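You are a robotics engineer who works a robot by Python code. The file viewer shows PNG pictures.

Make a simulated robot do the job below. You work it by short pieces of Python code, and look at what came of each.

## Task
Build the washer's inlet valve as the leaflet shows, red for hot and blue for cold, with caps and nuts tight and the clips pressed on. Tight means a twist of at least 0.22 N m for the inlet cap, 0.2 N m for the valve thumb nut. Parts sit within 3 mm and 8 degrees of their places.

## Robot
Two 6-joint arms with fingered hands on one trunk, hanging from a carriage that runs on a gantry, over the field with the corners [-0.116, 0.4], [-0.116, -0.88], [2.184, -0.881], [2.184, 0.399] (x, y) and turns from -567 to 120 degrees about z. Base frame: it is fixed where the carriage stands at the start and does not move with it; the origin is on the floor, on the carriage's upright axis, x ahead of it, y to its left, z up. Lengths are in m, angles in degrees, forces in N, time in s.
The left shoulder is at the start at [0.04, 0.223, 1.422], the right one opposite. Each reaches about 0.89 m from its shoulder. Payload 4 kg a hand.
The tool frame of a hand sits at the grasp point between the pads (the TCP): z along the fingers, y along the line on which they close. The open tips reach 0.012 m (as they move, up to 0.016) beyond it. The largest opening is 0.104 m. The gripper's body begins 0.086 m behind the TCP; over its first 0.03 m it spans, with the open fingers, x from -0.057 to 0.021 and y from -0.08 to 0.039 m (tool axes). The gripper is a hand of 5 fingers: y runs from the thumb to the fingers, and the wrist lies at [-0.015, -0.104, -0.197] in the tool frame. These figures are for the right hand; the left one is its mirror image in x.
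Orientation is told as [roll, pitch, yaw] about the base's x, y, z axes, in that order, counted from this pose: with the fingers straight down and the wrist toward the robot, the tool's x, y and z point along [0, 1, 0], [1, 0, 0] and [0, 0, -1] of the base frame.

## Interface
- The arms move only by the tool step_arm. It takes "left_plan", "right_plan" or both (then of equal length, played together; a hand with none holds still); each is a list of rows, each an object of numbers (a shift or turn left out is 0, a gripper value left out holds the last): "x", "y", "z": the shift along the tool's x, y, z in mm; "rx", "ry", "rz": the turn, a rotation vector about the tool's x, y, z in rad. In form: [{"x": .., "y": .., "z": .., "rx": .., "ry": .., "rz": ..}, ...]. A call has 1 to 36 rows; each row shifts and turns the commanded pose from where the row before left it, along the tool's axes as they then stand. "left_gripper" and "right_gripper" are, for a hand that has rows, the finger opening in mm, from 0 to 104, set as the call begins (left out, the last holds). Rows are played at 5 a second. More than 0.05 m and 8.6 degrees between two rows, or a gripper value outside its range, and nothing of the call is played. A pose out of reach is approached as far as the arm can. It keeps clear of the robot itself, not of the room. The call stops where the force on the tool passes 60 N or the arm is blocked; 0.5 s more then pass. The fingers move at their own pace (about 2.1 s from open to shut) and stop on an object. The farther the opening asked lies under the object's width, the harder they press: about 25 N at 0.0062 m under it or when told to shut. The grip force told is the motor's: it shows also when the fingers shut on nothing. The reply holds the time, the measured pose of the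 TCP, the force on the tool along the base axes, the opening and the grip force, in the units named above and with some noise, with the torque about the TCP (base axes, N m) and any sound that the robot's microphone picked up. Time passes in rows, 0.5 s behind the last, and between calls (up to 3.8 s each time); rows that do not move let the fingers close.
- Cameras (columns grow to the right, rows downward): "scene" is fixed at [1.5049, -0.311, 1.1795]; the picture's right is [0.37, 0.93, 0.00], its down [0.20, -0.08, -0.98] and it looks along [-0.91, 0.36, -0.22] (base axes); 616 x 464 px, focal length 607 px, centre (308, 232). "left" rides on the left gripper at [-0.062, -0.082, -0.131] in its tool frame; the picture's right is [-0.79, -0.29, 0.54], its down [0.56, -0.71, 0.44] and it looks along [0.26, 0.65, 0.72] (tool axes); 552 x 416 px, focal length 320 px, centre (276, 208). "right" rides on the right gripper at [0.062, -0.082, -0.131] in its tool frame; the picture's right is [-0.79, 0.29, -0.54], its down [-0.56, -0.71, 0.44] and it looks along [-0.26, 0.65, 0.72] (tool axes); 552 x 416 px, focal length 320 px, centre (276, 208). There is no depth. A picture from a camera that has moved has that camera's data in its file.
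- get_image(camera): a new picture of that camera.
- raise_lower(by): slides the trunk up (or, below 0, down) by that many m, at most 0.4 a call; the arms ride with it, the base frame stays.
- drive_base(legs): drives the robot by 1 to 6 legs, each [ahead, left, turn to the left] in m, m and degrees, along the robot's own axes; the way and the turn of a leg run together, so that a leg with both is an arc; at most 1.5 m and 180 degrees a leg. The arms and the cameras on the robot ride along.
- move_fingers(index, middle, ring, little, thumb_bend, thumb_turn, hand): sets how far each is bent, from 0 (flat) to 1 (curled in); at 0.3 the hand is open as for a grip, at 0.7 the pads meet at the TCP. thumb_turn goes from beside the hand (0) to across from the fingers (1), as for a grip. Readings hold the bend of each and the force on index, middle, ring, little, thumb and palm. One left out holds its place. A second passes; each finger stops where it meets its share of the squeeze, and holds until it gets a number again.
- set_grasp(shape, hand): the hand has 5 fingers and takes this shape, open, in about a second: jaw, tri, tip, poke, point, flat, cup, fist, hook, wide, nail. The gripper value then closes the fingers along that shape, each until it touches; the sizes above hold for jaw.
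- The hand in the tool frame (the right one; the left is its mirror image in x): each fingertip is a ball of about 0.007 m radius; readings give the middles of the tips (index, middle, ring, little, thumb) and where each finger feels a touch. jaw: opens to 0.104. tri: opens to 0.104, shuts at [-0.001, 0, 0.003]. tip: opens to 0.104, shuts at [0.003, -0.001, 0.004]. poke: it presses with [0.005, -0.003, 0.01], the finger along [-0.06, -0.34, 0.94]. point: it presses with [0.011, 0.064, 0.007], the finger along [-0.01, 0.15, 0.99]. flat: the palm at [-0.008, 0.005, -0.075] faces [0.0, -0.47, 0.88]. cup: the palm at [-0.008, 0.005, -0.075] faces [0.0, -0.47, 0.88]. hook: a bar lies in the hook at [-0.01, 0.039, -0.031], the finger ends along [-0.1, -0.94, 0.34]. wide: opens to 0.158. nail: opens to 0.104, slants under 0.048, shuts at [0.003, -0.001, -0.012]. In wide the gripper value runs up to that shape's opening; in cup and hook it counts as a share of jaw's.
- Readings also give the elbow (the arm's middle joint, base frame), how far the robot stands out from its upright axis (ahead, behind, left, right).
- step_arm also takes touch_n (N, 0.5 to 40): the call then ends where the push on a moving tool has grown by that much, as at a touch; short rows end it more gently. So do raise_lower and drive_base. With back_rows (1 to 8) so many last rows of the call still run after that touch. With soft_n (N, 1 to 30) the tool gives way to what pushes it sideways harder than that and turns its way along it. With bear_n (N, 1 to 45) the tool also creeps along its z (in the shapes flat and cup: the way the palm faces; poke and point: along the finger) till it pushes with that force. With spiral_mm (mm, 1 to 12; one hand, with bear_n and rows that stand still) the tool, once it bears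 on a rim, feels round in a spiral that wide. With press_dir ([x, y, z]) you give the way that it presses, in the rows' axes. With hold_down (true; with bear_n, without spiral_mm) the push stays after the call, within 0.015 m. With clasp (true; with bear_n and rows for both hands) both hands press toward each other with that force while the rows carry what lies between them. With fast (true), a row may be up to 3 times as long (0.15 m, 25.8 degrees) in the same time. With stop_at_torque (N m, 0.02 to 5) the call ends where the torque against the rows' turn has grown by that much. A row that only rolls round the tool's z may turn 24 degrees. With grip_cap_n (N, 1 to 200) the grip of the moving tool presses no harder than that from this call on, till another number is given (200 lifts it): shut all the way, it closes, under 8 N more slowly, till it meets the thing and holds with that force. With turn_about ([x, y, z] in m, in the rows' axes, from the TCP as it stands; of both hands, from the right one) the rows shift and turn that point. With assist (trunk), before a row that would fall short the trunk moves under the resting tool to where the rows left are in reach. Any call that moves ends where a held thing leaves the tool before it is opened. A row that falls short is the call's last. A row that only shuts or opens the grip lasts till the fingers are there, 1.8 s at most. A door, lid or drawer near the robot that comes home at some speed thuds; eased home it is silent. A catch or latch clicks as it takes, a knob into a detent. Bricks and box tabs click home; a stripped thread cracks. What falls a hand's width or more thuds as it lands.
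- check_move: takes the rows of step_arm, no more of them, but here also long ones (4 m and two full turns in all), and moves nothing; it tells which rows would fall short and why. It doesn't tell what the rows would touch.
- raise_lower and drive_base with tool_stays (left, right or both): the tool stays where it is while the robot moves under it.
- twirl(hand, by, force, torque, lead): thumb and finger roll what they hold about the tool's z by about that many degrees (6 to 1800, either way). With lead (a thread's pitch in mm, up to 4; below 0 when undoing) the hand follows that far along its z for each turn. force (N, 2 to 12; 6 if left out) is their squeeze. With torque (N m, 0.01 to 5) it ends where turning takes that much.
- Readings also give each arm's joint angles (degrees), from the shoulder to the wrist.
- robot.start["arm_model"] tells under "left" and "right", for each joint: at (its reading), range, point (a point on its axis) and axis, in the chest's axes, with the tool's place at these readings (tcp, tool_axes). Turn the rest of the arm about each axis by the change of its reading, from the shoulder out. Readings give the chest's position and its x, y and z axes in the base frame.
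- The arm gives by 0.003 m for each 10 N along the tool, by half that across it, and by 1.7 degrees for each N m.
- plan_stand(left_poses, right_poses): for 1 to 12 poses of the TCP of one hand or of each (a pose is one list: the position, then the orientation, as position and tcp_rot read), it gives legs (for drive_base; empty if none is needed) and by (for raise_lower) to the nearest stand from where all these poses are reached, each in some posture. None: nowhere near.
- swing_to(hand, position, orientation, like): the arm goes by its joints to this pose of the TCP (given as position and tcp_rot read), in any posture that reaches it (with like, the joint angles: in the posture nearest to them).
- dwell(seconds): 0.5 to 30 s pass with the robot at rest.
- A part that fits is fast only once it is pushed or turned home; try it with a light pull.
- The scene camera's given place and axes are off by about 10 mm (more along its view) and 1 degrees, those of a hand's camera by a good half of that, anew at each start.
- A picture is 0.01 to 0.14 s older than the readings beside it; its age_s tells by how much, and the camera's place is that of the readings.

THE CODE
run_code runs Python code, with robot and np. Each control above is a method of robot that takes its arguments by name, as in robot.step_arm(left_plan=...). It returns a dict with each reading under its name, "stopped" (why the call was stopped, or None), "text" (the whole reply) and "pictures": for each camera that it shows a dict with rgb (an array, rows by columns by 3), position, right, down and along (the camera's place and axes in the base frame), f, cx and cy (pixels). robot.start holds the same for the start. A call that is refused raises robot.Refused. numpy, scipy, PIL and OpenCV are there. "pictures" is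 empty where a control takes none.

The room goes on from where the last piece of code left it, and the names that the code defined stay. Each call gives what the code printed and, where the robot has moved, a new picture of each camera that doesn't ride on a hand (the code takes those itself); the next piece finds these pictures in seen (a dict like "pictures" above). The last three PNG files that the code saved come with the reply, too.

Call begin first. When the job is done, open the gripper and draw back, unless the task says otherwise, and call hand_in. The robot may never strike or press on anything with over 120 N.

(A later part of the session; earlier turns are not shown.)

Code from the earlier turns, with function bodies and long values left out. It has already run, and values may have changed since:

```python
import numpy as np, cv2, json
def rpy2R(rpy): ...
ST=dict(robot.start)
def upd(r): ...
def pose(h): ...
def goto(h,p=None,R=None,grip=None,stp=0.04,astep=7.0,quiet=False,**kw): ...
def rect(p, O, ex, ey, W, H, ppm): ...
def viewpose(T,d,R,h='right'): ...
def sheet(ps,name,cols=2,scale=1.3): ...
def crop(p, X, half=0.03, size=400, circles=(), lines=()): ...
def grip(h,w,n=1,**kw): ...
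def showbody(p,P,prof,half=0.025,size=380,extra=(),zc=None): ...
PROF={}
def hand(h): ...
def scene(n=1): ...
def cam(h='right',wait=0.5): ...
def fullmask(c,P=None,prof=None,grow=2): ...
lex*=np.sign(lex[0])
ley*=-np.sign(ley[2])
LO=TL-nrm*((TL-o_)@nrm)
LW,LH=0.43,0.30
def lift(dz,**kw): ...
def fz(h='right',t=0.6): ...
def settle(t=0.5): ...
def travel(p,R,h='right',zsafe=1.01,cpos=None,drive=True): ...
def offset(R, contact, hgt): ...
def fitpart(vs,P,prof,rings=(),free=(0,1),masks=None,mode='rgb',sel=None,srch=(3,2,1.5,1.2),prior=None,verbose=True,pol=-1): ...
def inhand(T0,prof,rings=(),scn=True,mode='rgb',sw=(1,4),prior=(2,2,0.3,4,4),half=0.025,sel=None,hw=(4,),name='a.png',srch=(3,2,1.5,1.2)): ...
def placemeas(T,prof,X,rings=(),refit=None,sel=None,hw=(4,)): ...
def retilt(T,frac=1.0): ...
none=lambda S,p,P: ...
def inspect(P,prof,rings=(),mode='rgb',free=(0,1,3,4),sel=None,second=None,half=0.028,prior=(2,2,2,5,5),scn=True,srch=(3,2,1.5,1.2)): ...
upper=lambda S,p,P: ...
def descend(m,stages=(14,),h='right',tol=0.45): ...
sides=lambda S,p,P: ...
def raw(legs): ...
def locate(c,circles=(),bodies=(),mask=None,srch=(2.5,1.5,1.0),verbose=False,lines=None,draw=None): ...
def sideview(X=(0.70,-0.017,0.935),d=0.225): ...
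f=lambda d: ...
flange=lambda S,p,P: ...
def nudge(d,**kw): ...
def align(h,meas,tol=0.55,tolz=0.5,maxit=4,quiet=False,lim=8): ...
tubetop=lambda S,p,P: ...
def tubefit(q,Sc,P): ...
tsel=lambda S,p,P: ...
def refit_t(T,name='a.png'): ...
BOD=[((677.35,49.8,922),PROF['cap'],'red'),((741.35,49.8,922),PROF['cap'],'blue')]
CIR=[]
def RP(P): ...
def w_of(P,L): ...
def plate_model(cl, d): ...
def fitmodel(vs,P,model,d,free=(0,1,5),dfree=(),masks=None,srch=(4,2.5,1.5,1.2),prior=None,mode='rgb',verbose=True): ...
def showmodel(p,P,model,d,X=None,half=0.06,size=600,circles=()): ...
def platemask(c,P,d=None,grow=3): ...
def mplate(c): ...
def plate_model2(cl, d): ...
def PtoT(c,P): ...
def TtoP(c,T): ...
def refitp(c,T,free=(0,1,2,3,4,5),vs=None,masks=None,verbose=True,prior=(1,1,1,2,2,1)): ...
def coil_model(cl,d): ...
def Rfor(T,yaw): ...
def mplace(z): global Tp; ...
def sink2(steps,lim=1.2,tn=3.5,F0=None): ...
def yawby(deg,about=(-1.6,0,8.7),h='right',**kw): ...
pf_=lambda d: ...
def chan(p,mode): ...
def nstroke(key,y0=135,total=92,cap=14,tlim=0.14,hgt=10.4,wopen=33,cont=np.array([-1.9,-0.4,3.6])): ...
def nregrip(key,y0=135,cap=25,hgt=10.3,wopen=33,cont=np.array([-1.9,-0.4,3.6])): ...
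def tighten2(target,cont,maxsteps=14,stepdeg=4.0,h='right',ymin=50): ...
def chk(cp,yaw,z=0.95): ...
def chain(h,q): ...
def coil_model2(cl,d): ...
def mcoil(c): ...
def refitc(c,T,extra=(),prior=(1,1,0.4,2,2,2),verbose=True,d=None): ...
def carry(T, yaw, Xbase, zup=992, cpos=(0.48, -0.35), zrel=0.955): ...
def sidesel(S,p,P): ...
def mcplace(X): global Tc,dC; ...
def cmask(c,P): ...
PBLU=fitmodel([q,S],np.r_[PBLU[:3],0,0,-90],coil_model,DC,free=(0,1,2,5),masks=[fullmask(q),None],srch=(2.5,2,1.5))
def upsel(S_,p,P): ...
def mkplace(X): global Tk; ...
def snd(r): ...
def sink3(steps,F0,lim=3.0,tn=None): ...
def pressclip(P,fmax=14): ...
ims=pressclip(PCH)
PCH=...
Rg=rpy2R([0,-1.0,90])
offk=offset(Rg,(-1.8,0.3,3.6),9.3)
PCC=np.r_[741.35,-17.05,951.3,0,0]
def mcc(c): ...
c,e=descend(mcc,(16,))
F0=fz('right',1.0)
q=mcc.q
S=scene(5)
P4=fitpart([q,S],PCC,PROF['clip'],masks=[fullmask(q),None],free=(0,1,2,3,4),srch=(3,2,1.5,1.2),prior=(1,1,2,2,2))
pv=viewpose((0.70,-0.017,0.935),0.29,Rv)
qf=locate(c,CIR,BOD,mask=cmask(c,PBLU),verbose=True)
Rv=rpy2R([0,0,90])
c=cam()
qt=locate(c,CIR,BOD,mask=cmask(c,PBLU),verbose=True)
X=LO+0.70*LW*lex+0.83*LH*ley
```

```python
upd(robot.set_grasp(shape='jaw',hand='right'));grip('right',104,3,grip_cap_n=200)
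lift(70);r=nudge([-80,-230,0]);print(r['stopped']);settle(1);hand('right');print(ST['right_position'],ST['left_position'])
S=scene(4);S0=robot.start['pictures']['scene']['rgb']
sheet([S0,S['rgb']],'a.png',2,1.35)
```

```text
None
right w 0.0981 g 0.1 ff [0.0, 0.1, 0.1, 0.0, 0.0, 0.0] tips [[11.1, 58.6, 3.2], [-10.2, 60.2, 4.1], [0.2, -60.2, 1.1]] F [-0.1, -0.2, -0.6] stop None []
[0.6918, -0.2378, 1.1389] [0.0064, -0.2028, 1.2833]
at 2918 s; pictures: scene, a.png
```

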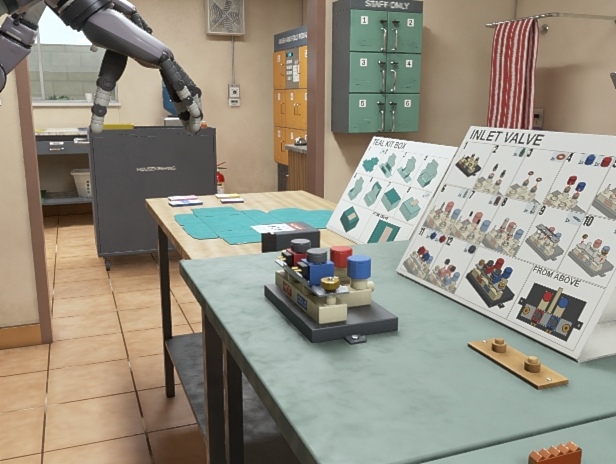

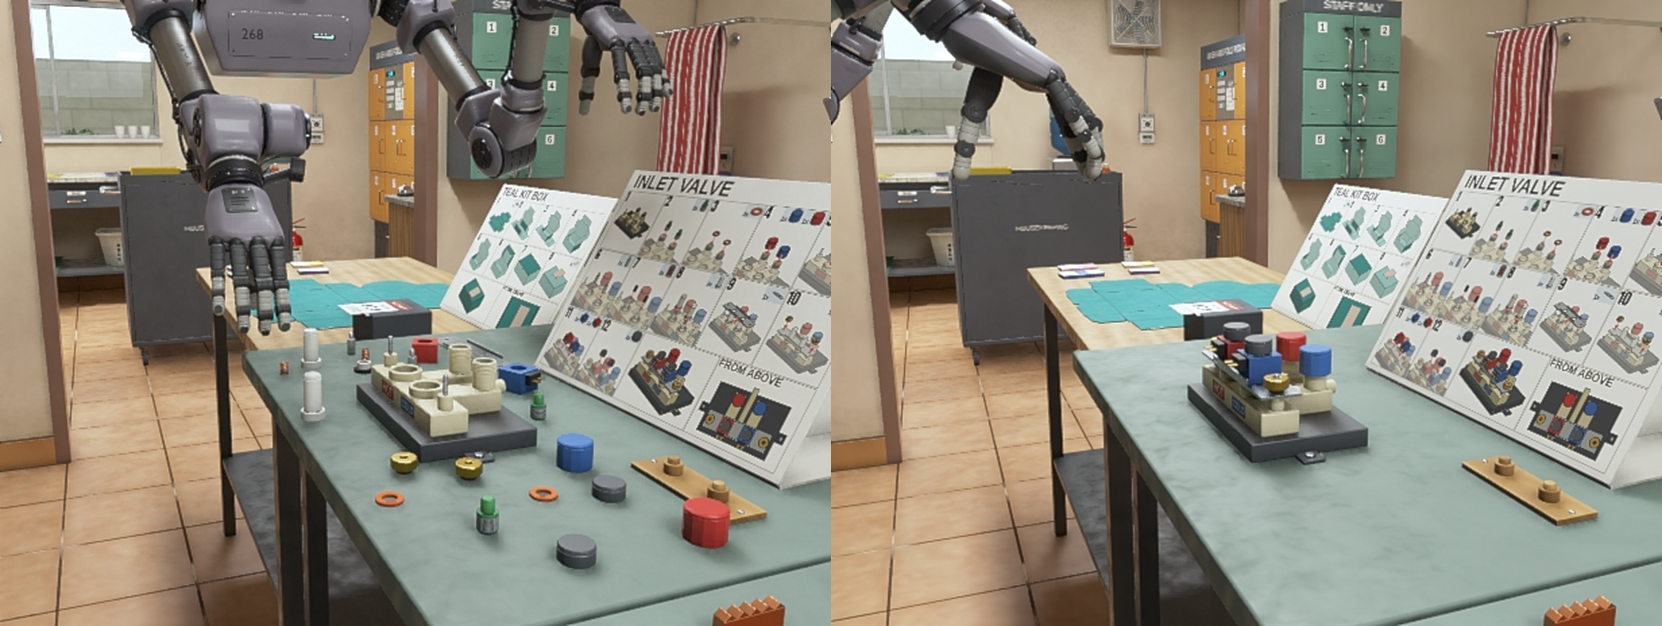

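Request:
hand_in()

```text
Handed in.
```

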